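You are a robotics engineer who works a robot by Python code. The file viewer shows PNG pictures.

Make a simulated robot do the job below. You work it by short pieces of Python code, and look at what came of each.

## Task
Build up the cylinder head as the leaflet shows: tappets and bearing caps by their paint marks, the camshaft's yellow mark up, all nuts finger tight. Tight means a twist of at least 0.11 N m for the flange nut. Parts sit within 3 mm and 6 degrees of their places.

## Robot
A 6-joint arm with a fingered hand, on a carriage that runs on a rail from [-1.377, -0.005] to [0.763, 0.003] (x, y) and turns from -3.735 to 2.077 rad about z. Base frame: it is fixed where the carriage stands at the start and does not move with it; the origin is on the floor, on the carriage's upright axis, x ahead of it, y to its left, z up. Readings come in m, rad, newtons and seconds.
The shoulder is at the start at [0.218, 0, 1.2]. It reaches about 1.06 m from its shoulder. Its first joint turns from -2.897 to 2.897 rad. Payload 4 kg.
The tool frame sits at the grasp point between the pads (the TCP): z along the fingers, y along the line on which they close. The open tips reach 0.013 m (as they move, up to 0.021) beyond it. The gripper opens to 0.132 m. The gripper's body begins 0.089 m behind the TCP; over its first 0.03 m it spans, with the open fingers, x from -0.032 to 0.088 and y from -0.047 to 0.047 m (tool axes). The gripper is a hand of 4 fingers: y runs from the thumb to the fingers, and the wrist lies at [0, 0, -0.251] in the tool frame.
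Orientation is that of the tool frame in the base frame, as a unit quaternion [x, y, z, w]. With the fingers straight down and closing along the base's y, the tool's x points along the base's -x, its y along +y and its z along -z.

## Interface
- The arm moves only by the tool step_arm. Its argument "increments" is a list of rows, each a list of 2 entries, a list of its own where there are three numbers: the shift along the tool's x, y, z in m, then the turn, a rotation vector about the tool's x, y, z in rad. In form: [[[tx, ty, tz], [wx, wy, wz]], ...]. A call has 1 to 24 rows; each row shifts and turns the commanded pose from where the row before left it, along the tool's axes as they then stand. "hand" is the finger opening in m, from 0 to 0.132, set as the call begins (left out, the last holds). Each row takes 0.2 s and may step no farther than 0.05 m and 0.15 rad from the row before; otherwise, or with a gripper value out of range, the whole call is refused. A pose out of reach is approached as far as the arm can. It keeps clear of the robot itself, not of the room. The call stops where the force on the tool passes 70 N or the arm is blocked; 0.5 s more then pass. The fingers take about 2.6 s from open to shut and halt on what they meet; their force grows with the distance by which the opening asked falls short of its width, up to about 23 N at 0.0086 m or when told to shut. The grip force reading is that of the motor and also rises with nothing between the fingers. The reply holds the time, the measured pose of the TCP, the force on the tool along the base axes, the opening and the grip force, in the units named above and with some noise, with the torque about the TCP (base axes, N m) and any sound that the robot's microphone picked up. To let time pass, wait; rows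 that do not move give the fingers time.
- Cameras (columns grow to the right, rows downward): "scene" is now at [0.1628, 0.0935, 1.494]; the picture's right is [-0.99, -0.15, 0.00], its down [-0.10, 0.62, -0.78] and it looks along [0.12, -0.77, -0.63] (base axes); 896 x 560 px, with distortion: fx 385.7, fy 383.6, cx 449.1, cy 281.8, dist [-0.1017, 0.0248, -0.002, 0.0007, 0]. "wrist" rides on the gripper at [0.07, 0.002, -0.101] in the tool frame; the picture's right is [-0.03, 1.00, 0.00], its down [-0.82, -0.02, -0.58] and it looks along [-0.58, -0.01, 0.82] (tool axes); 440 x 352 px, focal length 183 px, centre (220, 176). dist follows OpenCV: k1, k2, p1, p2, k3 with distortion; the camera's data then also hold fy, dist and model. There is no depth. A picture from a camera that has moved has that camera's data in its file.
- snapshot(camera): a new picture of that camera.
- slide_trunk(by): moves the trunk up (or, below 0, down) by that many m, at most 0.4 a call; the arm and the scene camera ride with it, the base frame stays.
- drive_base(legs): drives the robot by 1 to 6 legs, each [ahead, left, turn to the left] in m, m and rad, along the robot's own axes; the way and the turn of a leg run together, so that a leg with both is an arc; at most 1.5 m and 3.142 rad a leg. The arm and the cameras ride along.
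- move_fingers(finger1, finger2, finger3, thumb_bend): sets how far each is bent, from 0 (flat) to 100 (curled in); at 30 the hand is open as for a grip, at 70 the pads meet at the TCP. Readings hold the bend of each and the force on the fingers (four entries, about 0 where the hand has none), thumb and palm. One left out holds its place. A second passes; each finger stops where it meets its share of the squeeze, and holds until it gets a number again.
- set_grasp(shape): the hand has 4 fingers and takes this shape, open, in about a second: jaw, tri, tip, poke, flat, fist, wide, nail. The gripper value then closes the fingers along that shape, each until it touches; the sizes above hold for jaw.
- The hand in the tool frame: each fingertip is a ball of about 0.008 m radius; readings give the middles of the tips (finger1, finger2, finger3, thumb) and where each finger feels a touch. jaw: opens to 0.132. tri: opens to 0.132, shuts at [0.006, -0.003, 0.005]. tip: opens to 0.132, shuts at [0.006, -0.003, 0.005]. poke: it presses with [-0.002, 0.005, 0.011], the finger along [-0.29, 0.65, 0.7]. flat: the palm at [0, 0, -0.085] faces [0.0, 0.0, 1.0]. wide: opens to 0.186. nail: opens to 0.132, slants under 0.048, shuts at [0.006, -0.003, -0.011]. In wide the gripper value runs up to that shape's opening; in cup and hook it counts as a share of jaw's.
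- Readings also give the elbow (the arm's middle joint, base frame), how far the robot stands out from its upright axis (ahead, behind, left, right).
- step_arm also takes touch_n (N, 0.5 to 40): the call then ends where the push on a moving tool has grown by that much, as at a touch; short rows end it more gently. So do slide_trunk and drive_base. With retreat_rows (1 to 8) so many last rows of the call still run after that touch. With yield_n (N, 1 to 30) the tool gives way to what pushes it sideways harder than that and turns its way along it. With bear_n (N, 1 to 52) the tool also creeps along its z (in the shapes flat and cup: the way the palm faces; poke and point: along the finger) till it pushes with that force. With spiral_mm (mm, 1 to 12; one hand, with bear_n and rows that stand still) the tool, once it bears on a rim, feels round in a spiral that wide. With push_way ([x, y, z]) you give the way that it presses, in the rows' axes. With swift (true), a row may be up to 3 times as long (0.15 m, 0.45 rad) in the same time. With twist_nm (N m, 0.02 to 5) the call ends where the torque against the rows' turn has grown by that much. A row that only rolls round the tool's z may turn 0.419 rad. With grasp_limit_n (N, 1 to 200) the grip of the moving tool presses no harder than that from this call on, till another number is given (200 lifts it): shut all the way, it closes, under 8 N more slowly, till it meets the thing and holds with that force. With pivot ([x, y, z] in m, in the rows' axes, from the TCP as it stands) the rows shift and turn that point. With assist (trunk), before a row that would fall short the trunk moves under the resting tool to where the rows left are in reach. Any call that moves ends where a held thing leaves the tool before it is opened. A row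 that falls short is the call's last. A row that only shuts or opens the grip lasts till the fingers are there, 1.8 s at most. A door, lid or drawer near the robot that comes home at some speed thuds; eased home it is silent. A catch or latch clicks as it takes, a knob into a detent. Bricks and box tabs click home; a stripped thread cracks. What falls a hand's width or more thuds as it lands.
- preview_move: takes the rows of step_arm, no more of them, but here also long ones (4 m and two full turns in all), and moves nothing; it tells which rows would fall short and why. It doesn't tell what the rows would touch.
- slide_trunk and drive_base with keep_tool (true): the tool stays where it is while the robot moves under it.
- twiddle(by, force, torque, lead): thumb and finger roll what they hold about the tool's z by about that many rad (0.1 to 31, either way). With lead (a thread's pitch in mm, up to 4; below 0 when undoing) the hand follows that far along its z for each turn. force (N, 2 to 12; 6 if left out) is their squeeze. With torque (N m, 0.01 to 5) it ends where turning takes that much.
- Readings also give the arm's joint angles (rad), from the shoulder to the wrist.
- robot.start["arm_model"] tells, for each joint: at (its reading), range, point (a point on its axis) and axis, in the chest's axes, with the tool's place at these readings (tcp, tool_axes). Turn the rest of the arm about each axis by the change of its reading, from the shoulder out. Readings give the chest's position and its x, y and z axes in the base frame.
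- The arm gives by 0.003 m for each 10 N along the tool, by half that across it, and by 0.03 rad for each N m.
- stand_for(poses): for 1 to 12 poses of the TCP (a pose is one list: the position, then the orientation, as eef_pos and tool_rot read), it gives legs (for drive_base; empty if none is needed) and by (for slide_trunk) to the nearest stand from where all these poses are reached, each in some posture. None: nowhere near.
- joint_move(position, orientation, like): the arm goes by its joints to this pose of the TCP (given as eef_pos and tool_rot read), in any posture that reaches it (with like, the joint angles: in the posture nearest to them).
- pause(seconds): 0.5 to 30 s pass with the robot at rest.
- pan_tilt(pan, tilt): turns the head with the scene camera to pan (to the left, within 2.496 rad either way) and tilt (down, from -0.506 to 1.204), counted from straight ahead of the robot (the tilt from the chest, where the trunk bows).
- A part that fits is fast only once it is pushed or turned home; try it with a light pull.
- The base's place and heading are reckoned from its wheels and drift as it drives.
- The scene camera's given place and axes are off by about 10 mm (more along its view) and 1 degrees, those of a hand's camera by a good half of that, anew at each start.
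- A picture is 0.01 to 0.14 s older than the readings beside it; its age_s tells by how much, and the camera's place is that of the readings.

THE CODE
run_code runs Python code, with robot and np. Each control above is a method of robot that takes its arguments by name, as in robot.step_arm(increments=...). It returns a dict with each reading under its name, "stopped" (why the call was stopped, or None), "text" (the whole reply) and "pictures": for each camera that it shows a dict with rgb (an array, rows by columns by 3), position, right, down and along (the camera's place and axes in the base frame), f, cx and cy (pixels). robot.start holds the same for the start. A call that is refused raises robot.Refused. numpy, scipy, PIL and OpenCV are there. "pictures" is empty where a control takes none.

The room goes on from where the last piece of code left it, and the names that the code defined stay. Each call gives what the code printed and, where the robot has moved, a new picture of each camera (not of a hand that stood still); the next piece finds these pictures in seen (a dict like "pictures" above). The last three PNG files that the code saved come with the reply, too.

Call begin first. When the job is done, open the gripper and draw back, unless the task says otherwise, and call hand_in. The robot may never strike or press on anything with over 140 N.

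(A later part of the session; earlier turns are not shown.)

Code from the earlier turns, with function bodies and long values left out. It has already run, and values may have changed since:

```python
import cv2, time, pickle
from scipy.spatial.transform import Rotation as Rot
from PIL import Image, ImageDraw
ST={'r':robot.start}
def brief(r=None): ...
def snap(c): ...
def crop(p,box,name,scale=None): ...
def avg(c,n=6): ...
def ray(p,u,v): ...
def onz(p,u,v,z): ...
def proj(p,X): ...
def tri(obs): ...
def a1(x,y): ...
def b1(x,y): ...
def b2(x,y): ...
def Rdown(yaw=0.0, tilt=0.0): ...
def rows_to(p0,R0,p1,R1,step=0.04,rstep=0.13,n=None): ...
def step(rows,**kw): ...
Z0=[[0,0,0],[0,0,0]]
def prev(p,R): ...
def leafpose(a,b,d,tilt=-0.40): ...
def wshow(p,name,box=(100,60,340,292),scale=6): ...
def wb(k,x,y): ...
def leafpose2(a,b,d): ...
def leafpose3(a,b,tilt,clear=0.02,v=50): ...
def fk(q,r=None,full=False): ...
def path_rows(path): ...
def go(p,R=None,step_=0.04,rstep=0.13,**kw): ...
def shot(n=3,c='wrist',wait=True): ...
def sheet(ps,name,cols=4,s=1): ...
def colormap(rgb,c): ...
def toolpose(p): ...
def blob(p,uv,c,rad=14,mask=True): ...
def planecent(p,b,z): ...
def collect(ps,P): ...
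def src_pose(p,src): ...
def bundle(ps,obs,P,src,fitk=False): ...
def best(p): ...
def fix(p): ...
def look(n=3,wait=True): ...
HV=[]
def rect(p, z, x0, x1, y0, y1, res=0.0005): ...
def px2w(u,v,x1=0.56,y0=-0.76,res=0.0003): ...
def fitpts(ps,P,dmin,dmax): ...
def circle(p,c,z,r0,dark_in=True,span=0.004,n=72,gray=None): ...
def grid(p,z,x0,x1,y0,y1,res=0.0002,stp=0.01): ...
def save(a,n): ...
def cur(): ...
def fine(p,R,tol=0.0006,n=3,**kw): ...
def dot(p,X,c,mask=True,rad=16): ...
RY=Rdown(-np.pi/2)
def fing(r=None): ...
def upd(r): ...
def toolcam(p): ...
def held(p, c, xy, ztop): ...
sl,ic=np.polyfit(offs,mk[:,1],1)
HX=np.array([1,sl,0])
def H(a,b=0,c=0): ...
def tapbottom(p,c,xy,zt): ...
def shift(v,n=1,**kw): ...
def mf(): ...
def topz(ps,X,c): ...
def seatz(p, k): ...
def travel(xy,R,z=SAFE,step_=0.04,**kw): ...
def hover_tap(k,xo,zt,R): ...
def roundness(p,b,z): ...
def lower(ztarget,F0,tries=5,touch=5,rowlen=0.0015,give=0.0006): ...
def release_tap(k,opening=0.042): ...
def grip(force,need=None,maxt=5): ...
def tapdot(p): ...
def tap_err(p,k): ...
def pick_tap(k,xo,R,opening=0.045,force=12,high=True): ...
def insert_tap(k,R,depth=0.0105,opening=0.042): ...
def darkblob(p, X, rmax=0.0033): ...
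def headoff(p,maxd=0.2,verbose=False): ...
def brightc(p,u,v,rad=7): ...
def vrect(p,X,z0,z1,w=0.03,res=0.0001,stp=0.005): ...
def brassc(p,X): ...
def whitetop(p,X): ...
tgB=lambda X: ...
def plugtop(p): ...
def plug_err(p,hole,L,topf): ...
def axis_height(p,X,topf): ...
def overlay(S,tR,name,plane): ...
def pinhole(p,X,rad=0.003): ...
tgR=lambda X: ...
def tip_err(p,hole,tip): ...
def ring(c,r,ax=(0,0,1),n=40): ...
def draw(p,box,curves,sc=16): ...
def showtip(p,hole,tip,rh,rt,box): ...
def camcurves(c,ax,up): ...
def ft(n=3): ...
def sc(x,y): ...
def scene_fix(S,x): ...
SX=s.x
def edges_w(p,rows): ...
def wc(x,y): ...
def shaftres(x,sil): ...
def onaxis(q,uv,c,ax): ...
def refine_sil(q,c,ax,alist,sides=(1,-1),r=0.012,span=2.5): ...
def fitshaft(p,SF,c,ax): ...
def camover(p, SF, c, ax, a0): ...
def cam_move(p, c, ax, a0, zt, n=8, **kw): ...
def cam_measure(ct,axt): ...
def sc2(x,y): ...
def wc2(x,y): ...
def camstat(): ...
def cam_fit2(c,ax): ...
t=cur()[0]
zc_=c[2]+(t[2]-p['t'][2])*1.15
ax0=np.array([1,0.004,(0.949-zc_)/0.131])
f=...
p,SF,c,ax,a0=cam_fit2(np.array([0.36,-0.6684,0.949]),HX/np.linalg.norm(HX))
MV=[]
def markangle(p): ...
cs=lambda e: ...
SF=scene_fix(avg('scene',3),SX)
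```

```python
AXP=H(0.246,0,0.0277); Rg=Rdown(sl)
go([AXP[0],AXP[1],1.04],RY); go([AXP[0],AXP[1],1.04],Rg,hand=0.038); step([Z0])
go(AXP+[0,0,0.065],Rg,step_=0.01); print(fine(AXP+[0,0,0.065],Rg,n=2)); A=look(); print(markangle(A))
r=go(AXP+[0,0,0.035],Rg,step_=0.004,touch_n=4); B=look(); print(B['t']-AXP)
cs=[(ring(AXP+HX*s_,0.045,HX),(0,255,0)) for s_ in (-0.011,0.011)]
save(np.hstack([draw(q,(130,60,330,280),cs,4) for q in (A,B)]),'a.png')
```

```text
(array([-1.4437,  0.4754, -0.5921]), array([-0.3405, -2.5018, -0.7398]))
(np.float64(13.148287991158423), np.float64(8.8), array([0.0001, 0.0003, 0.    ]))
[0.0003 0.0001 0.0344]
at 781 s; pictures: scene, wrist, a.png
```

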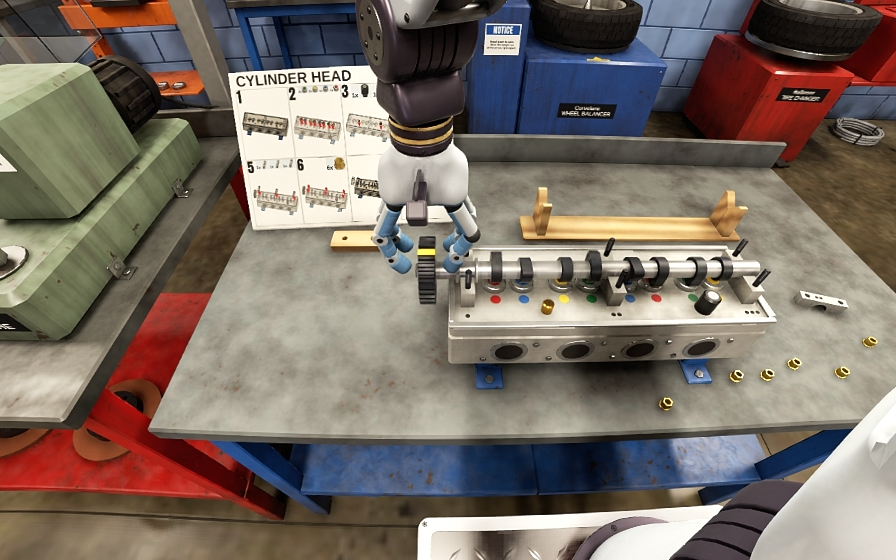

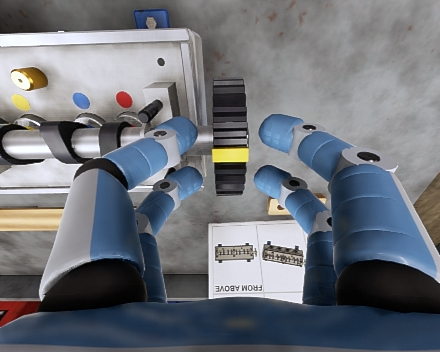

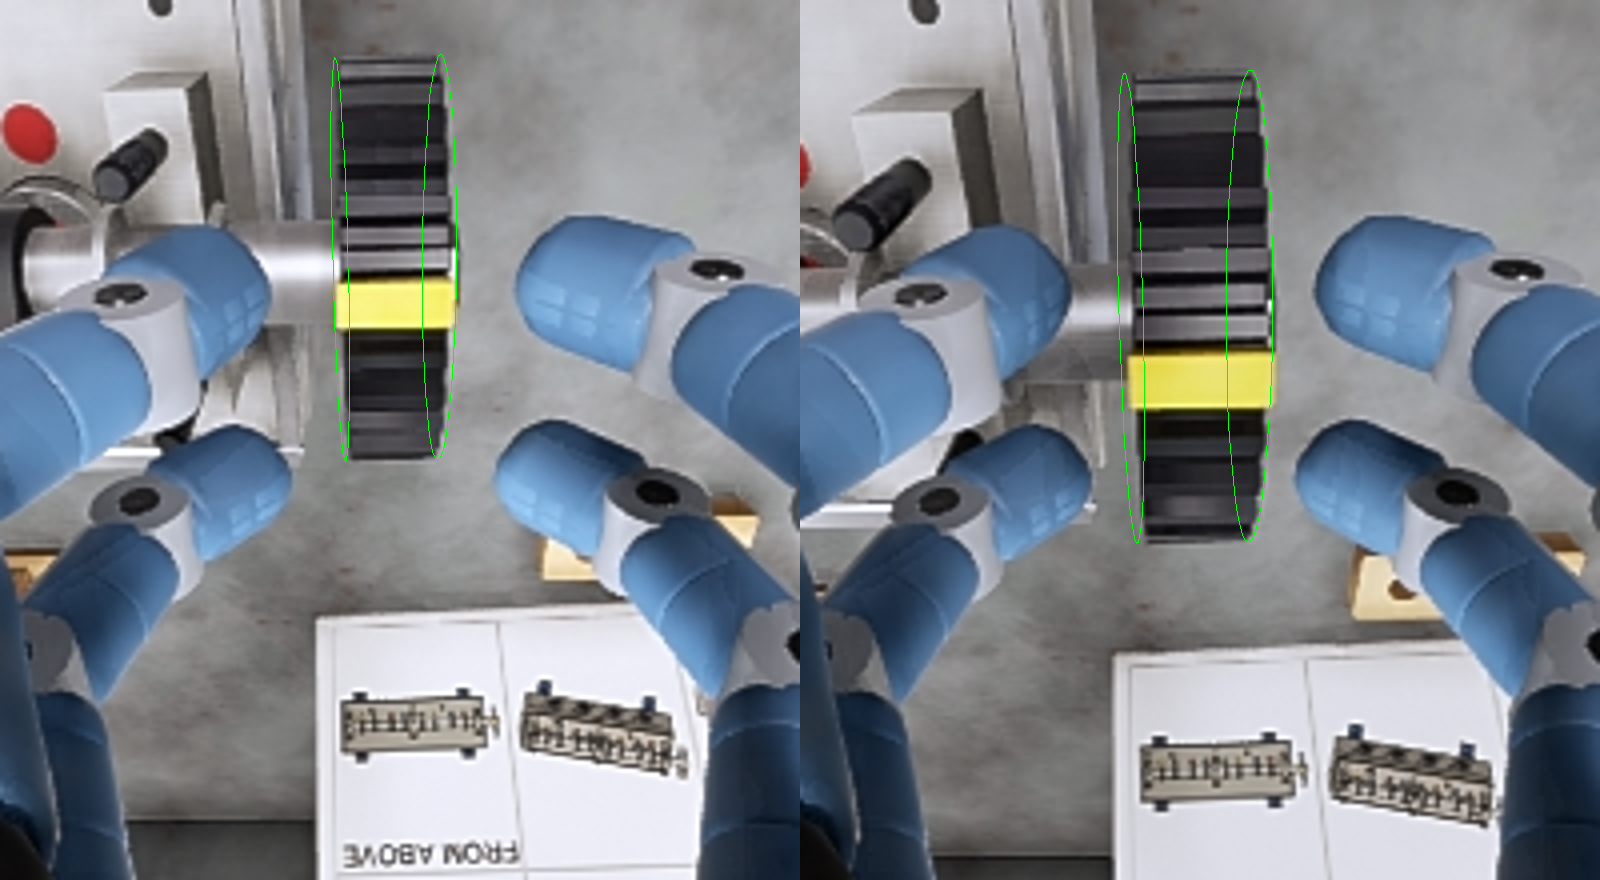

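```python
shift([0.0006,0,0]); grip(10); fing(); print(ft(1))
def turn_about(P,axis,ang,n,**kw):
    t,R=cur(); rows=[]; axis=np.array(axis,float)/np.linalg.norm(axis); t0,R0=t,R
    for i in range(1,n+1):
        dR=Rot.from_rotvec(axis*ang*i/n).as_matrix(); t1=P+dR@(t-P); R1=dR@R
        rows+=rows_to(t0,R0,t1,R1,n=1); t0,R0=t1,R1
    return step(rows,**kw)
for i in range(3):
    turn_about(AXP,HX,0.073,6); f=camstat(); q=look(wait=False); print(markangle(q))
    if np.linalg.norm(f)>12: break
```

```text
tips [[0.0178, 0.0146, 0.0044], [-0.0182, 0.0159, 0.0052], [-0.0179, -0.0148, 0.0045], [0.0189, -0.0162, 0.0058]] ff [8.5, 7.8, 9.6, 0.0, 7.8, 0.1] bend [66.0, 66.0, 66.0, 65.0]
  > mean force: [-1.09, -0.19, 0.26]
  > touch: [[0.0178, 0.0098, 0.0054], [-0.0174, 0.0104, 0.0049], [-0.0176, -0.0097, 0.0047], [0.0194, -0.0099, 0.0054]]
(array([-1.5 , -0.18,  0.59]), array([ 0.  ,  0.03, -0.06]))
[ 0.5423 -0.6705  0.9821] F [-0.4  -1.06 -0.12] T [ 0.06 -0.01 -0.01] [9.2, 8.2, 8.9, 0.0, 8.5, 0.0] [[14.6, 4.4], [-15.3, 4.3]]
(np.float64(7.856244485886939), np.float64(8.700000000000001), array([ 0.0006, -0.0002,  0.    ]))
[ 0.5423 -0.6725  0.9826] F [ 0.48 -0.91  0.42] T [-0.01  0.01 -0.04] [8.8, 8.0, 8.6, 0.0, 8.1, 0.0] [[14.6, 4.4], [-15.3, 4.3]]
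(np.float64(4.146596252254376), np.float64(8.700000000000001), array([-0.0002, -0.0002, -0.    ]))
[ 0.5425 -0.6756  0.9815] F [-0.33 -0.98 -0.91] T [-0.04  0.06 -0.04] [8.5, 8.1, 8.7, 0.0, 8.3, 0.0] [[14.6, 4.4], [-15.3, 4.3]]
(np.float64(-0.25491526115240626), np.float64(8.4), array([ 0.0001, -0.0004,  0.    ]))
at 790 s; pictures: scene, wrist
```

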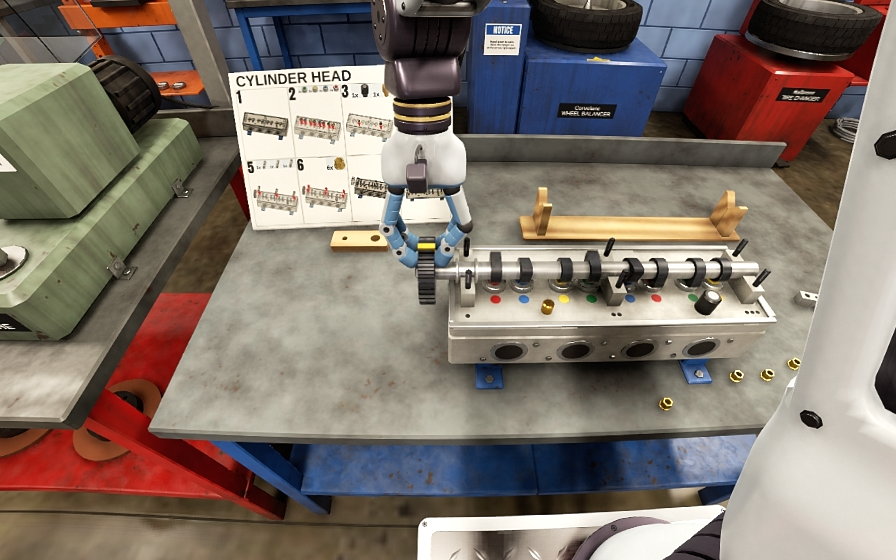

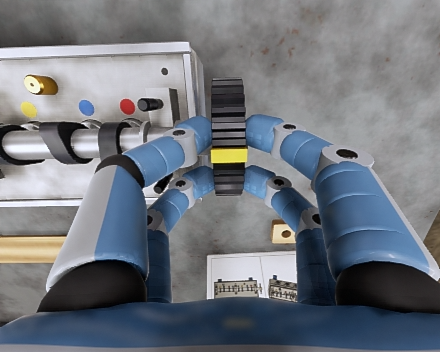

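```python
step([Z0]*3,hand=0.034); shift([0,-0.005,0.05],5,touch_n=4); go([0.545,-0.668,1.045],RY,hand=0.10); step([Z0]); A=look(); print(markangle(A))
go([0.59,-0.668,1.04],RY); B=look(); print(markangle(B))
SF=scene_fix(avg('scene',3),SX); camover(B,SF,H(0.065,0,0.0277),HX,0.0)
save(np.hstack([draw(q,(160,60,300,260),cs+[([H(a,0,0.0727) for a in (0.225,0.268)],(255,0,0))],5) for q in (A,B)]),'a.png')
```

```text
(np.float64(-0.5910511290194593), np.float64(8.6), array([0.0002, 0.0001, 0.    ]))
(np.float64(1.1040437845506719), np.float64(7.4), array([ 0.0007, -0.0002,  0.    ]))
at 799 s; pictures: scene, wrist, b.png, a.png
```

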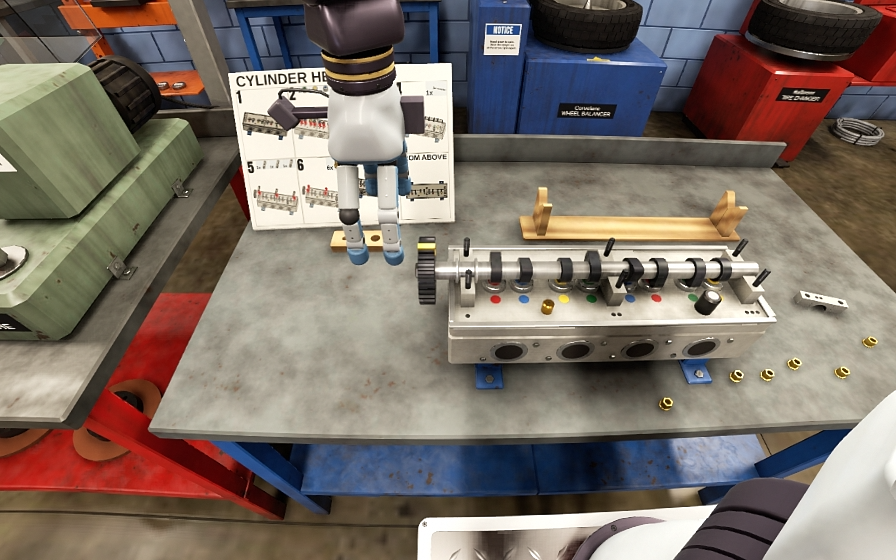

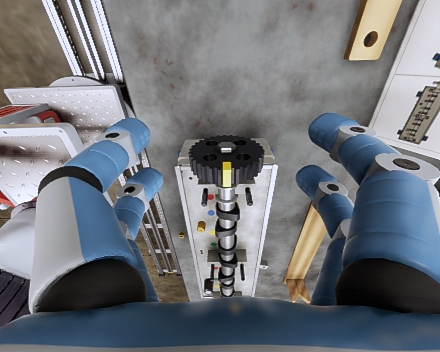

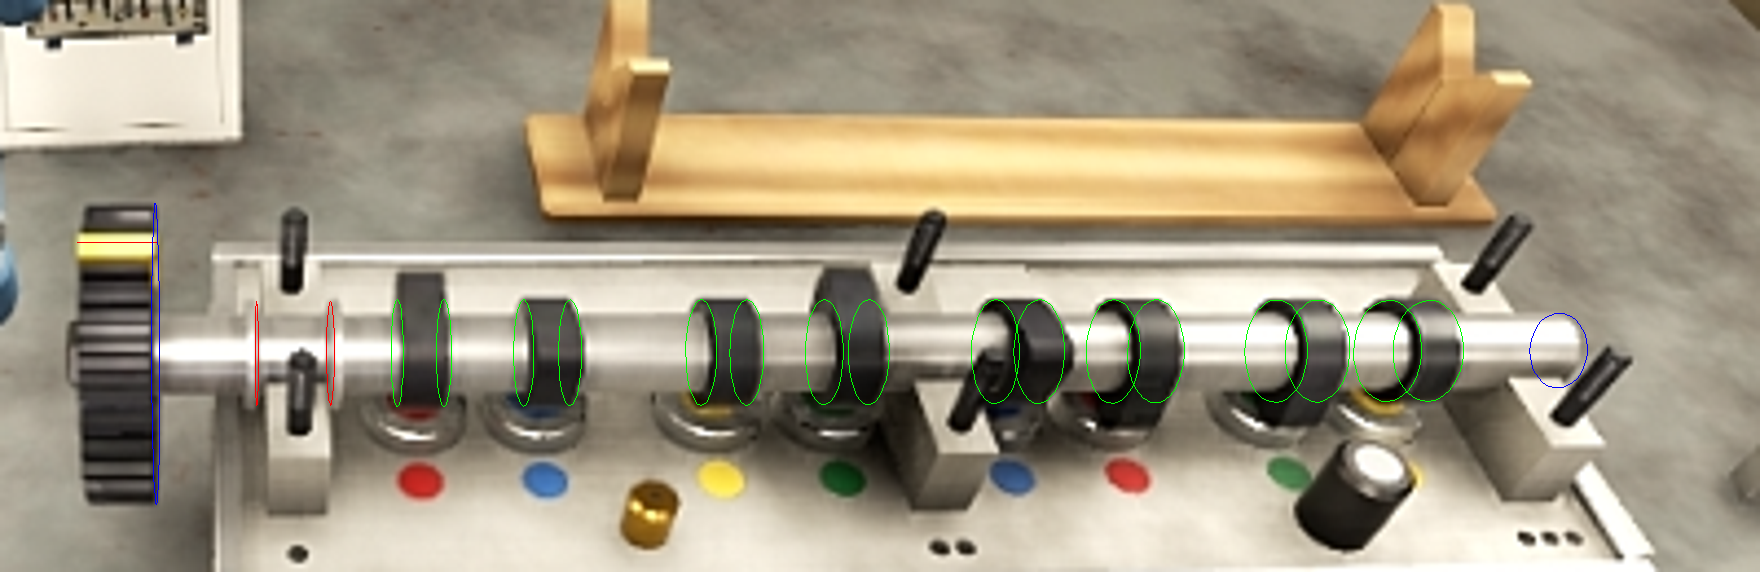

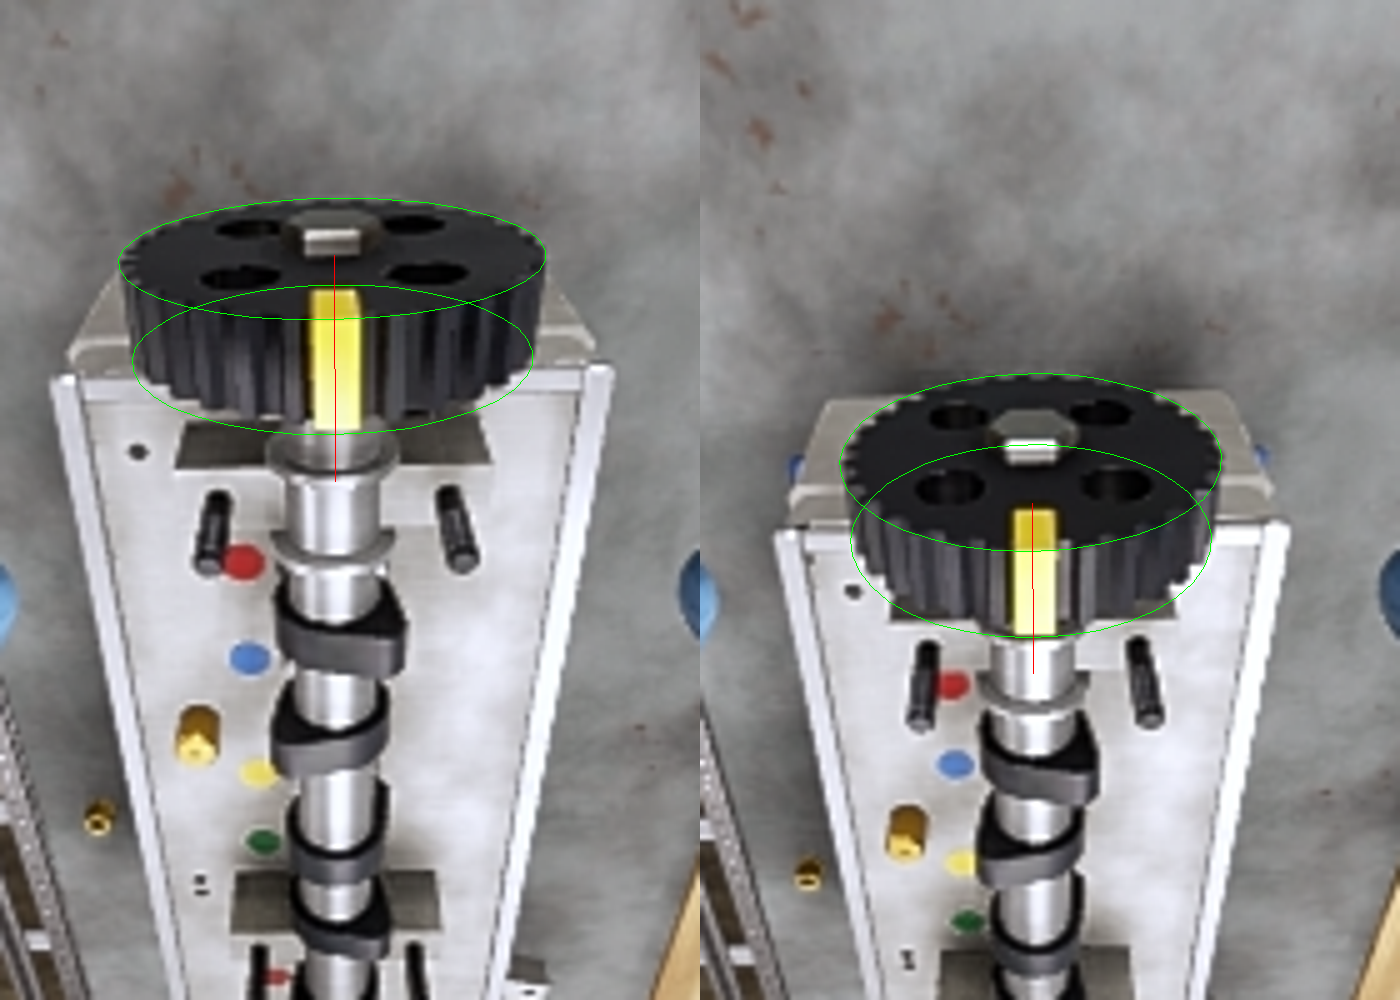

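```python
go([0.30,-0.668,1.05],RY); KV=[]
for p_,R_ in [([0.02,-0.75,1.02],RY),([-0.03,-0.78,0.93],Rdown(0)),([-0.03,-0.72,0.90],Rdown(0)),([-0.13,-0.76,0.88],Rdown(0)),([-0.15,-0.68,0.88],Rdown(0)),([-0.06,-0.62,0.88],Rdown(0)),([-0.04,-0.60,0.88],Rdown(0.9)),([-0.05,-0.73,0.88],Rdown(1.0))]:
    go(p_,R_); KV.append(look())
sheet(KV,'a.png',4)
save(np.hstack([grid(KV[i],0.82,-0.19,0.09,-0.80,-0.66,0.00032) for i in (1,2)]),'b.png')
```

```text
>> 814.3 out of reach, approached as far as the arm can: row 5 (row 5: joint 6 at its end (1 is at the shoulder); short by 0.002 m and 0.052 rad)
['out of reach, approached as far as the arm can: row 5 (row 5: joint 6 at its end (1 is at the shoulder); short by 0.002 m and 0.052 rad)']
  >> 815.4 out of reach, approached as far as the arm can: row 2 (row 2: joint 6 at its end (1 is at the shoulder); short by 0.029 m and 0.122 rad)
['out of reach, approached as far as the arm can: row 2 (row 2: joint 6 at its end (1 is at the shoulder); short by 0.029 m and 0.122 rad)']
at 816 s; pictures: scene, wrist, a.png, b.png
```

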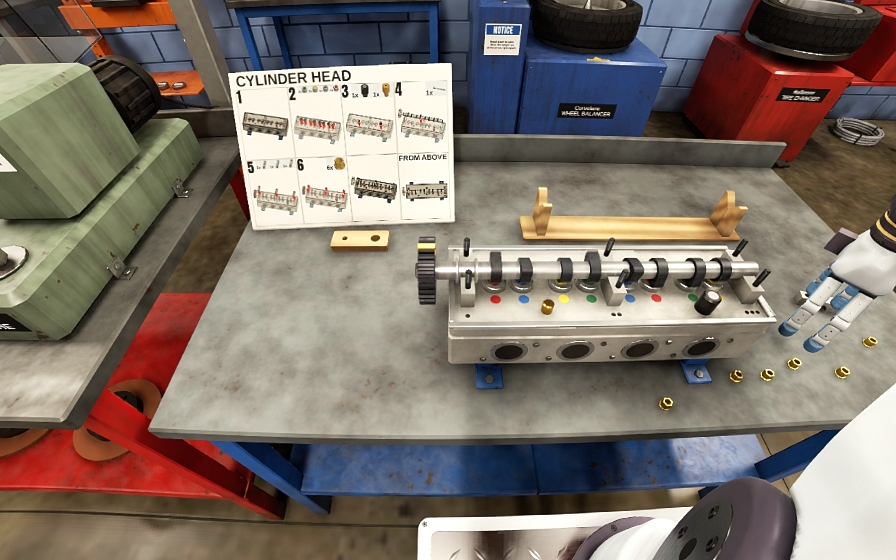

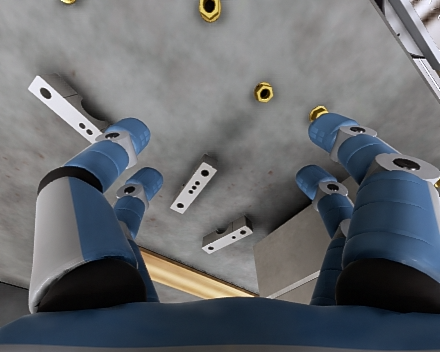

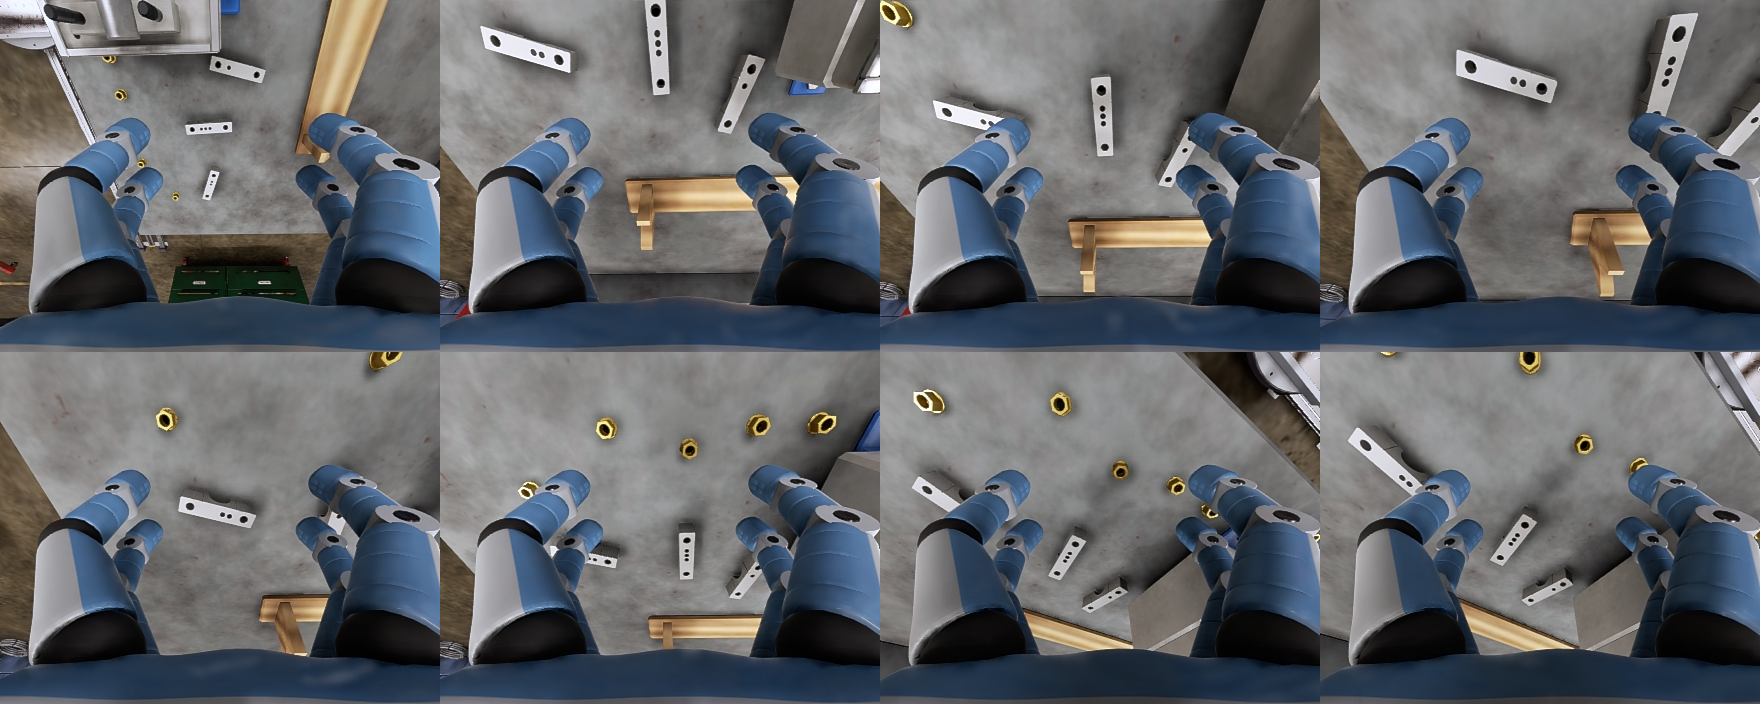

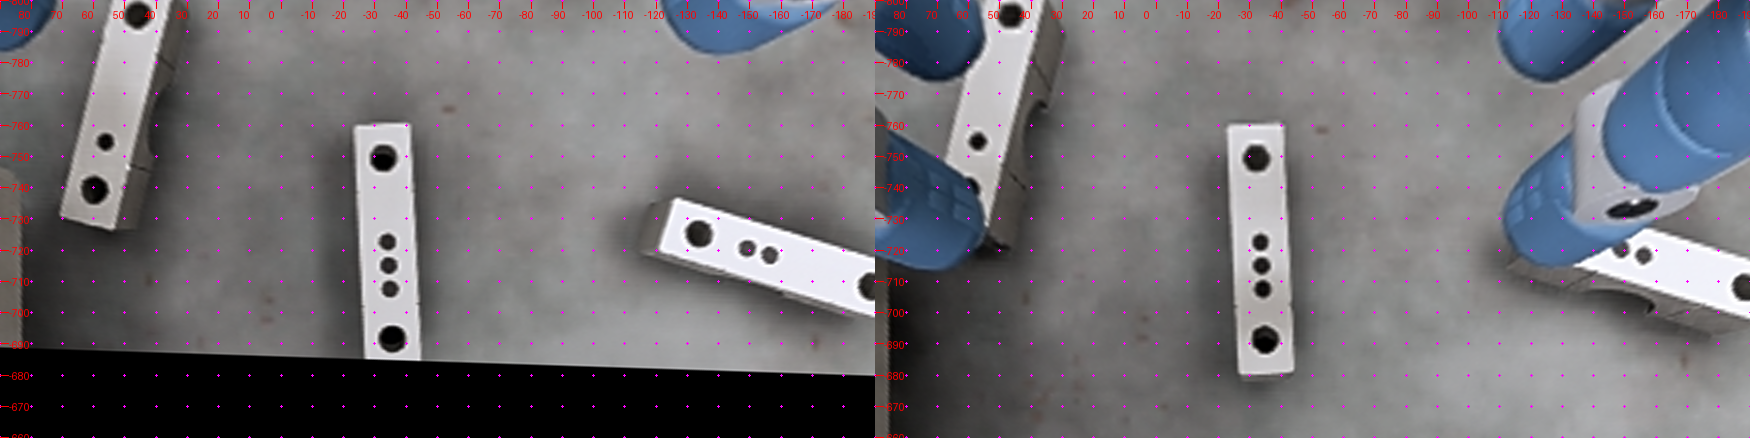

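```python
def holec(p,X,r0=0.0043):
    c=circle(p,X,X[2],r0,span=0.0028,n=48)
    if c is None: return None
    c=circle(p,c[0],X[2],r0,span=0.0015,n=48)
    if c is None or c[1]>0.35: return None
    return np.array([c[0][0],c[0][1],X[2]]),c[0][2]*2
CAP0={1:[(0.0595,-0.7395),(0.0455,-0.7955)],3:[(-0.0352,-0.6917),(-0.0326,-0.7495)],2:[(-0.1338,-0.725),(-0.189,-0.7085)]}
CAP={}
for k,hs in CAP0.items():
    CAP[k]=[]
    for h in hs:
        ob=[];ds=[]
        for q in KV:
            d=holec(q,np.array([*h,0.82]))
            if d is not None: ob.append((q,*proj(q,d[0]))); ds.append(d[1]*1000)
        X,e=tri(ob); CAP[k].append(X); print(k,X,e,np.round(ds,1))
    print('  spacing',np.linalg.norm(CAP[k][0]-CAP[k][1]))
STUD={(i,s_):H(a,s_*0.029,0.0577) for i,a in((1,0.195),(2,0),(3,-0.195)) for s_ in(1,-1)}
def patch(q,X,w=0.009,res=0.00006):
    e=headoff(q,0.3); X=X+(e if e is not None else 0)
    im=rect(q,X[2],X[0]-w,X[0]+w,X[1]-w,X[1]+w,res)[0][:299,:299].copy(); c=int(w/res); cv2.circle(im,(c,c),int(0.003/res),(0,255,0),1); cv2.drawMarker(im,(c,c),(255,0,0)); return im
save(np.vstack([np.hstack([patch(q,STUD[k]) for q,k in row]) for row in ([(HV[0],(1,1)),(HV[0],(1,-1)),(HV[1],(1,1)),(MV[2],(1,1)),(MV[2],(1,-1))],[(HV[3],(2,1)),(HV[4],(2,-1)),(HV[9],(2,1)),(HV[9],(2,-1)),(MV[1],(2,1))],[(HV[7],(3,1)),(HV[7],(3,-1)),(HV[8],(3,1)),(MV[0],(3,1)),(MV[0],(3,-1))])]),'a.png')
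```

```text
1 [ 0.0602 -0.7391  0.8198] [0.0006, 0.0003, 0.0013, 0.0004, 0.0002] [8.6 8.7 9.8 8.  8.2]
1 [ 0.0461 -0.7954  0.8196] [0.0007, 0.0001, 0.0007, 0.0001, 0.0004, 0.0001] [8.2 8.7 8.3 8.  8.  8.1]
  spacing 0.058059038503596776
3 [-0.0355 -0.6916  0.8196] [0.0005, 0.0007, 0.0006, 0.0002, 0.0001, 0.0002] [8.4 8.7 8.7 8.4 8.3 8.4]
3 [-0.0326 -0.7495  0.8196] [0.0005, 0.0001, 0.0007, 0.0002, 0.0002, 0.0002] [8.6 8.6 8.6 8.2 8.3 8.4]
  spacing 0.05798200696929243
2 [-0.1339 -0.7251  0.8196] [0.0001, 0.0002, 0.0005, 0.0007, 0.0001] [8.  8.6 8.8 8.6 8.1]
2 [-0.1894 -0.7083  0.8193] [0.0003, 0.0, 0.0003, 0.0006, 0.0006, 0.0002, 0.0001] [7.8 8.6 8.6 8.7 8.4 8.4 8.6]
  spacing 0.05797808741844836
at 816 s; pictures: a.png
```

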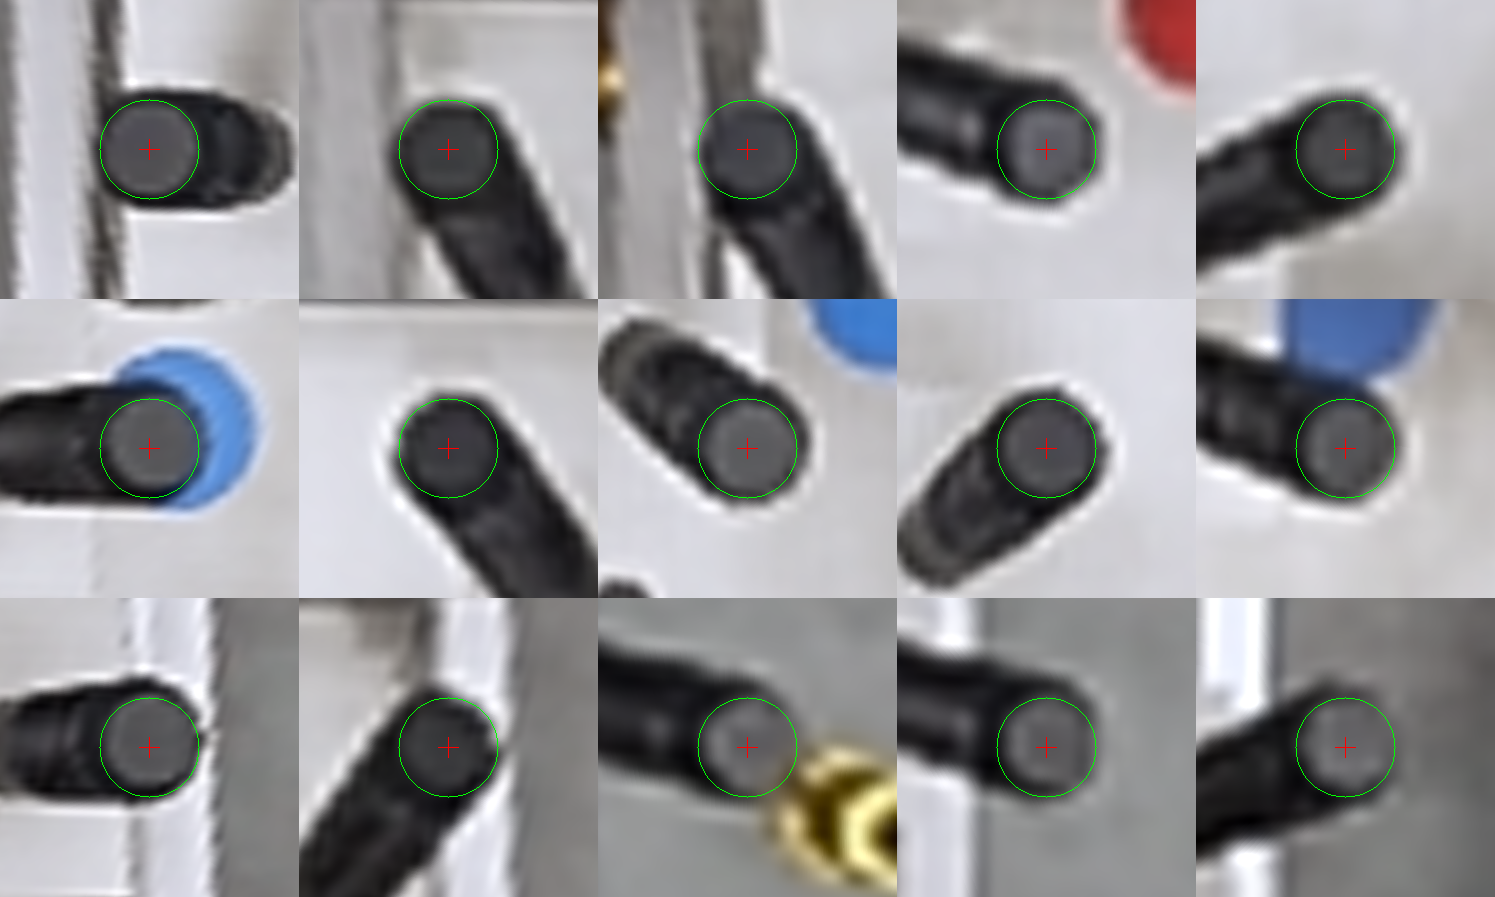

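```python
import inspect
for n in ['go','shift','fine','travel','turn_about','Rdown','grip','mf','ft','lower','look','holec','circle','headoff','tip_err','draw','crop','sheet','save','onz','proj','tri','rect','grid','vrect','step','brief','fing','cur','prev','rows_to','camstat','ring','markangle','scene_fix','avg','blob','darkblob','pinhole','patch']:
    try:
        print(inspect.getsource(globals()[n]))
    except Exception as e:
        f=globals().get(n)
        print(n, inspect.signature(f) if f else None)
print(brief())
```

```text
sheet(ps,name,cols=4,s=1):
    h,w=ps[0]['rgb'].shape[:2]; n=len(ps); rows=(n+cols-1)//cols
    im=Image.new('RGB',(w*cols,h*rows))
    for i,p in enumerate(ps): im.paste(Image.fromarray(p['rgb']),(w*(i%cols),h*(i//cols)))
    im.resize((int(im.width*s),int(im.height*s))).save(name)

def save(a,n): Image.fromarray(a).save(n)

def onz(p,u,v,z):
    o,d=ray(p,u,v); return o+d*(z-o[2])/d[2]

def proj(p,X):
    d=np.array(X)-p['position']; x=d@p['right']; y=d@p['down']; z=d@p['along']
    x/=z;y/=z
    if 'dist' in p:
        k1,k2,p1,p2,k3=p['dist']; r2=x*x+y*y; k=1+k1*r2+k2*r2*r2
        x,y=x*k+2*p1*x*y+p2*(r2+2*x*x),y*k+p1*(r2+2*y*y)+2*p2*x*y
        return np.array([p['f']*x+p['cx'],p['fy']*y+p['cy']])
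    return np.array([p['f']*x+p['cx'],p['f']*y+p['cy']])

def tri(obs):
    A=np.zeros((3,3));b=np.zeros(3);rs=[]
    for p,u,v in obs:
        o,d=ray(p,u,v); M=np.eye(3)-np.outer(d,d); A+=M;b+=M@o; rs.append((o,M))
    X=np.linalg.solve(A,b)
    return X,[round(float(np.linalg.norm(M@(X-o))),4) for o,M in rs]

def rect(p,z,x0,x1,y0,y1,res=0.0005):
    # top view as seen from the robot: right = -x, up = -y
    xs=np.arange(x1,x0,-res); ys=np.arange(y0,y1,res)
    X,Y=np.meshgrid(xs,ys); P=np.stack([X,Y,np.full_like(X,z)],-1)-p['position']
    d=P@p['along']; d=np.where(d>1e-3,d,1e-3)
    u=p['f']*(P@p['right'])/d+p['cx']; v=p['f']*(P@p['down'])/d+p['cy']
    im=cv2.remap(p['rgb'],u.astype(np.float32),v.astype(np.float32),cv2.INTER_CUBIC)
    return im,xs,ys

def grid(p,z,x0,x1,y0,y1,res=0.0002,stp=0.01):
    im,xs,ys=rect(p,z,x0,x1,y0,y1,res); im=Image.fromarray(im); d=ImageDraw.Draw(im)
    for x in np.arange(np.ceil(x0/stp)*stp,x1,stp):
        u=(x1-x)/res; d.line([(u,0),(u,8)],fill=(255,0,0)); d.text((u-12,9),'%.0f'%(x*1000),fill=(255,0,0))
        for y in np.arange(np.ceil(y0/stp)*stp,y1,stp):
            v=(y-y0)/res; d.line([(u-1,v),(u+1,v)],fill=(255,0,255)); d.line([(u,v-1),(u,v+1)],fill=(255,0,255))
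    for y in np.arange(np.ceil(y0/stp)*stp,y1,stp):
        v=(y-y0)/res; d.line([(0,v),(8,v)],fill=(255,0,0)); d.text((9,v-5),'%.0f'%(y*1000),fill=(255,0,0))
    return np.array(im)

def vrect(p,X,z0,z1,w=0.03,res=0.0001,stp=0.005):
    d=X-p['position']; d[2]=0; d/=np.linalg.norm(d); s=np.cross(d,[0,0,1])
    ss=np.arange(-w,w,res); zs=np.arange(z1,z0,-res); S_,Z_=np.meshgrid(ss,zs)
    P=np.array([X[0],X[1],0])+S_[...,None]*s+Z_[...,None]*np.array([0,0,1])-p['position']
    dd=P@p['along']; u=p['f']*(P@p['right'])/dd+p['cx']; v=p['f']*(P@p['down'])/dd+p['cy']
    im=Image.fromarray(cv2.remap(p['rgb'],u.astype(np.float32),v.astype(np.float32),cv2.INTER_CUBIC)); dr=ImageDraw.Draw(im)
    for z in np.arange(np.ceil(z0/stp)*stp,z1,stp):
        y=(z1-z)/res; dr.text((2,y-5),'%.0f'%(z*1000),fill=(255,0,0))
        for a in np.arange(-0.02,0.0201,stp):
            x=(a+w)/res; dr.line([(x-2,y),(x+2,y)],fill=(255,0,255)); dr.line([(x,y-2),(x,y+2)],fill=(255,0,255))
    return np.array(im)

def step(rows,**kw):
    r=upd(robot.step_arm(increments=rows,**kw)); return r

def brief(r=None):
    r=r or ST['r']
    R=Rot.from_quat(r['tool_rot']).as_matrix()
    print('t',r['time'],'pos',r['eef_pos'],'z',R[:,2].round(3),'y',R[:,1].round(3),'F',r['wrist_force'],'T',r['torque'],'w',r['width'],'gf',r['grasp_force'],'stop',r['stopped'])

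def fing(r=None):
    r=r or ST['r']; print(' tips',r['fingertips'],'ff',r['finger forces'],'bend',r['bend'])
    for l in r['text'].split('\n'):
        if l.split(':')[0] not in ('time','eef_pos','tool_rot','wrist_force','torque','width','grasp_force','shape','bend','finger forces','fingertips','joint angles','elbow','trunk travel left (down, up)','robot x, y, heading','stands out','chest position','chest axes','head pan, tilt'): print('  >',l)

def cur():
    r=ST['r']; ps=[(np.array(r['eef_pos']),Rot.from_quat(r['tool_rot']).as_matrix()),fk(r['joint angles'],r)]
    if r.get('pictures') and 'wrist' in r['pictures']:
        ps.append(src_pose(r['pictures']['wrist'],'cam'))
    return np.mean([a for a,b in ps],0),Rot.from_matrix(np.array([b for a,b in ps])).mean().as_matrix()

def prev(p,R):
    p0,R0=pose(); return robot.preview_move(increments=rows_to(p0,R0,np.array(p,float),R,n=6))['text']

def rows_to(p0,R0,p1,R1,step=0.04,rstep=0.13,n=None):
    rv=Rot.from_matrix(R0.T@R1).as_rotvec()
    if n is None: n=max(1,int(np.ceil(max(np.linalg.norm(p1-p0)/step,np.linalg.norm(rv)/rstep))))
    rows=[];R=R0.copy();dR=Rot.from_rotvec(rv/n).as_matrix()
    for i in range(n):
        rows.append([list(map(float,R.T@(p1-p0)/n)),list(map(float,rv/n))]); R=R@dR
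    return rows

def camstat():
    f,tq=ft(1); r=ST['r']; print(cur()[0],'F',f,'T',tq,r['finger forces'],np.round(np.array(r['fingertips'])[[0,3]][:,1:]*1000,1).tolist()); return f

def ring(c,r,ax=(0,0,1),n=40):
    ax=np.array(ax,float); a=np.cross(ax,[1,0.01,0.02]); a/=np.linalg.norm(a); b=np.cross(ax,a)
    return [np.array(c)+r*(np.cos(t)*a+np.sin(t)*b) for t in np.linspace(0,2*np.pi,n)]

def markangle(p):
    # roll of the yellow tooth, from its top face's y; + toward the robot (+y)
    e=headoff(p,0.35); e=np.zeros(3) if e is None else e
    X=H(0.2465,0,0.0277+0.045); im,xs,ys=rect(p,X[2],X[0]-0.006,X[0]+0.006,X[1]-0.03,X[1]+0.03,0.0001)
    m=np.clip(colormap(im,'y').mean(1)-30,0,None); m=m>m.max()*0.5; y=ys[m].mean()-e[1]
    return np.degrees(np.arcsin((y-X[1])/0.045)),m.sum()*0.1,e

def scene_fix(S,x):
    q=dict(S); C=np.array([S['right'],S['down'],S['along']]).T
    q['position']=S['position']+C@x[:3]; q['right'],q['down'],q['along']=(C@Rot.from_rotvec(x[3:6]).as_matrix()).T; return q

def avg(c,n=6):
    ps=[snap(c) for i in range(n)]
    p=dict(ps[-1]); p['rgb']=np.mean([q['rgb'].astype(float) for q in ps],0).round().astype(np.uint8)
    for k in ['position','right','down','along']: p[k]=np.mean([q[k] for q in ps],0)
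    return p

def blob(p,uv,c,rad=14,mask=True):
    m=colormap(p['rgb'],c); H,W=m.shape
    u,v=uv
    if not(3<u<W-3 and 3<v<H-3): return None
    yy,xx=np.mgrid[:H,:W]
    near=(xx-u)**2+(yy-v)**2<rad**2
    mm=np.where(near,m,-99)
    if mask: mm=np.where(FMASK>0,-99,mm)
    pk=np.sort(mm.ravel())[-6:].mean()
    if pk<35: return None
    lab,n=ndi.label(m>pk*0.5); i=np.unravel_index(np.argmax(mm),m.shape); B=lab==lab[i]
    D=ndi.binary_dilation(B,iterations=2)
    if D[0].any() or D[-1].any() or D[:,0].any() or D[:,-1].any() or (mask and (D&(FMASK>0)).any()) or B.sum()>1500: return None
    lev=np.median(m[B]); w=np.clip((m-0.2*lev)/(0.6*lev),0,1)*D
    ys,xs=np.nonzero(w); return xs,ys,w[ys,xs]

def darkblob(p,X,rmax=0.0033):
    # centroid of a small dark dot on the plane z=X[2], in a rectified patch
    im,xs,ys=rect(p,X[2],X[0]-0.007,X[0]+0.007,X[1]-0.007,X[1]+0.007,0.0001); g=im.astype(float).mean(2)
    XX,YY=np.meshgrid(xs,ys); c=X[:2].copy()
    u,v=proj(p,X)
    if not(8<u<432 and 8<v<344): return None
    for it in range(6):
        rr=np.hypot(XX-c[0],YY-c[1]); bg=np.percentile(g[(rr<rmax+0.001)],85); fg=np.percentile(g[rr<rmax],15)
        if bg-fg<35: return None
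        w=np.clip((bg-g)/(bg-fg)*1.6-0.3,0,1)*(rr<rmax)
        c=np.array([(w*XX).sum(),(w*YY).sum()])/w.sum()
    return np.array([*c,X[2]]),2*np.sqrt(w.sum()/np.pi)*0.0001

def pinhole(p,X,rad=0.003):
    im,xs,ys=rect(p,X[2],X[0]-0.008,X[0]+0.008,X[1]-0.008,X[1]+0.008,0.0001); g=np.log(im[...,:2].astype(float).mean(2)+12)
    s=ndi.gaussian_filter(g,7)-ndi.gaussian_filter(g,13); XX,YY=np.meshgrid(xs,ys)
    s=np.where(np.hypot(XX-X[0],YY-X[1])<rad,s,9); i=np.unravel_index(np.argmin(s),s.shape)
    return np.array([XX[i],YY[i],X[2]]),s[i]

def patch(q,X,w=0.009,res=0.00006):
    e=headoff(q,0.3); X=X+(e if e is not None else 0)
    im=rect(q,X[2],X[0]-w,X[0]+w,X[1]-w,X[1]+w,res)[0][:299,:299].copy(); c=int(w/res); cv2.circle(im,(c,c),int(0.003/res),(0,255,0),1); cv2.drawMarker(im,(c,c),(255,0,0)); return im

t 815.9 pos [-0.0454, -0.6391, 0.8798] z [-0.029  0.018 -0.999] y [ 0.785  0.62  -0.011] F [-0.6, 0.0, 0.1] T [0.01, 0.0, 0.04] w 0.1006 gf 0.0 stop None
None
at 816 s; pictures: none, as the robot has not moved
```

```python
print(CAP); print(STUD)
S=avg('scene',3); save(S['rgb'],'s.png')
sheet(KV[:8],'kv.png',4,1)
```

```text
{1: [array([ 0.0602, -0.7391,  0.8198]), array([ 0.0461, -0.7954,  0.8196])], 3: [array([-0.0355, -0.6916,  0.8196]), array([-0.0326, -0.7495,  0.8196])], 2: [array([-0.1339, -0.7251,  0.8196]), array([-0.1894, -0.7083,  0.8193])]}
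{(1, 1): array([ 0.4906, -0.6389,  0.978 ]), (1, -1): array([ 0.4909, -0.6969,  0.978 ]), (2, 1): array([ 0.2956, -0.6397,  0.978 ]), (2, -1): array([ 0.2959, -0.6977,  0.978 ]), (3, 1): array([ 0.1006, -0.6405,  0.978 ]), (3, -1): array([ 0.1009, -0.6985,  0.978 ])}
at 816 s; pictures: s.png, kv.png
```

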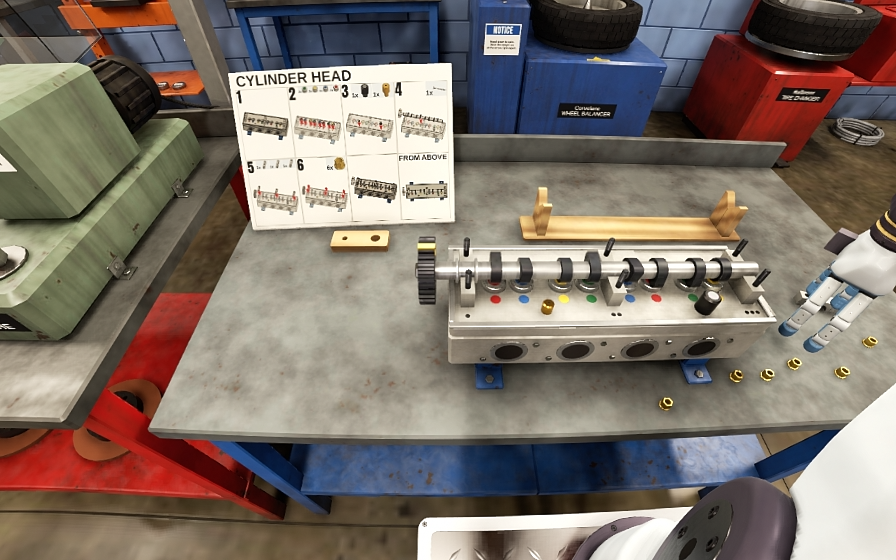

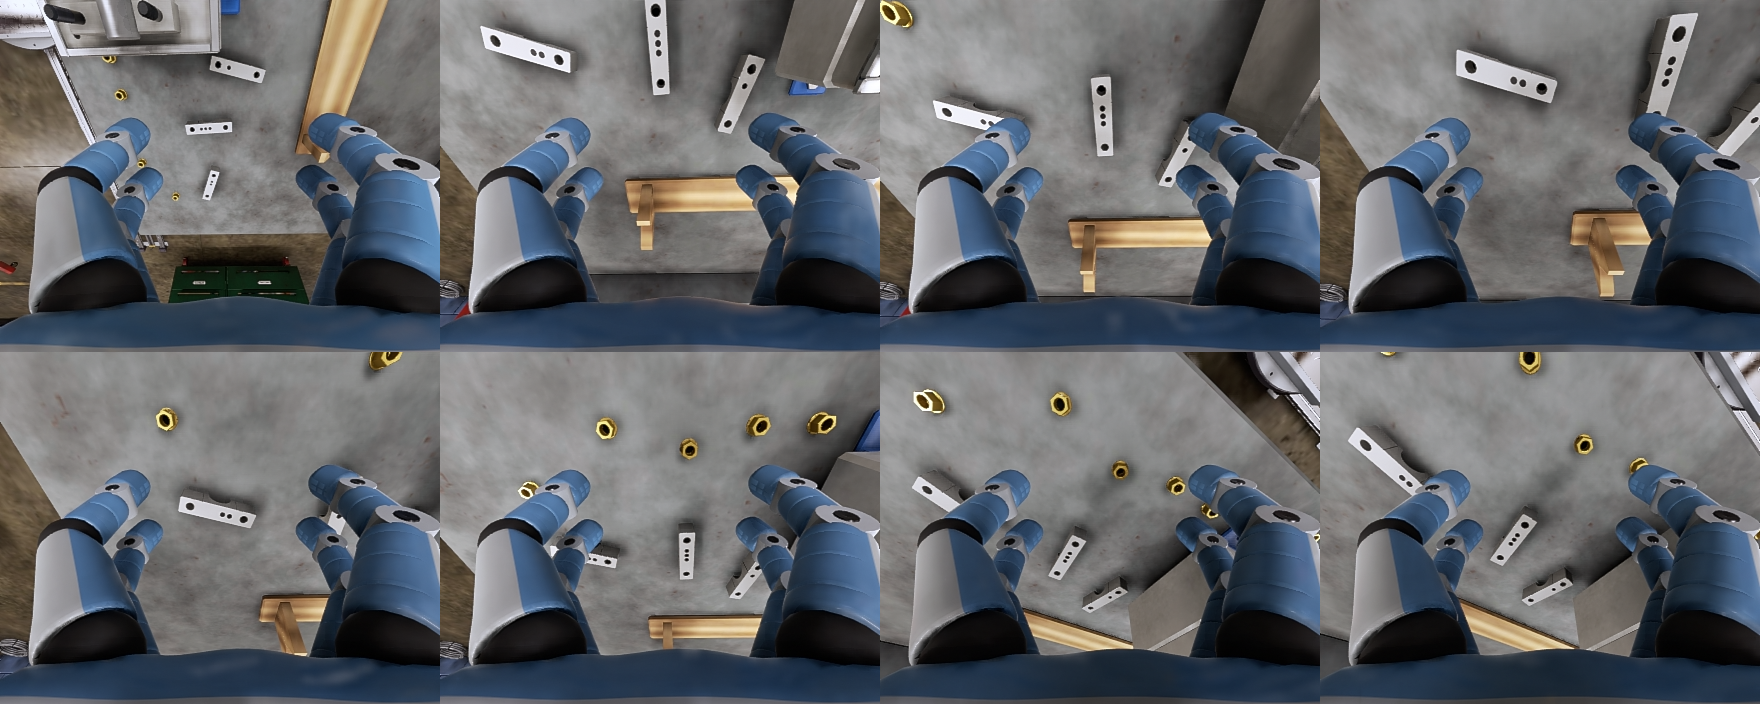

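```python
def capyaw(h):
    d=h[0]-h[1]; return np.arctan2(-d[0],d[1])
def capmeas(p,h):
    out=[]
    for X in h:
        c=holec(p,X); out.append(None if c is None else c[0])
        print('  hole',None if c is None else (c[0].round(4),round(c[1]*1000,1),((c[0]-X)*1000).round(1)))
    return out
t,R=cur()
go(t+[0,0,0.03],R,hand=0.036)
h=CAP[3]; c=(h[0]+h[1])/2; yw=capyaw(h); print(yw)
Rg=Rdown(yw)
go([c[0],c[1],0.90],Rg); go([c[0],c[1],0.85],Rg,step_=0.02); print(fine([c[0],c[1],0.85],Rg))
p=look(); fing(); m=capmeas(p,h)
save(draw(p,(120,40,320,240),[(ring(X,0.0043),(255,0,0)) for X in h],5),'a.png')
```

```text
0.04909117793773467
(array([-0.6051,  0.2439,  0.5119]), array([-2.9797,  6.9788, -6.0097]))
 tips [[0.0178, 0.0262, 0.0043], [-0.0184, 0.0257, 0.005], [-0.0175, -0.0261, 0.0056], [0.0173, -0.0256, 0.0049]] ff [0.1, 0.1, 0.0, 0.0, 0.0, 0.0] bend [59.0, 59.0, 59.0, 59.0]
  > mean force: [-0.23, -0.35, -0.04]
  hole (array([-0.0355, -0.6918,  0.8196]), np.float64(8.9), array([-0.1, -0.2,  0. ]))
  hole (array([-0.0326, -0.7497,  0.8196]), np.float64(8.8), array([ 0.1, -0.2,  0. ]))
at 821 s; pictures: scene, wrist, a.png
```

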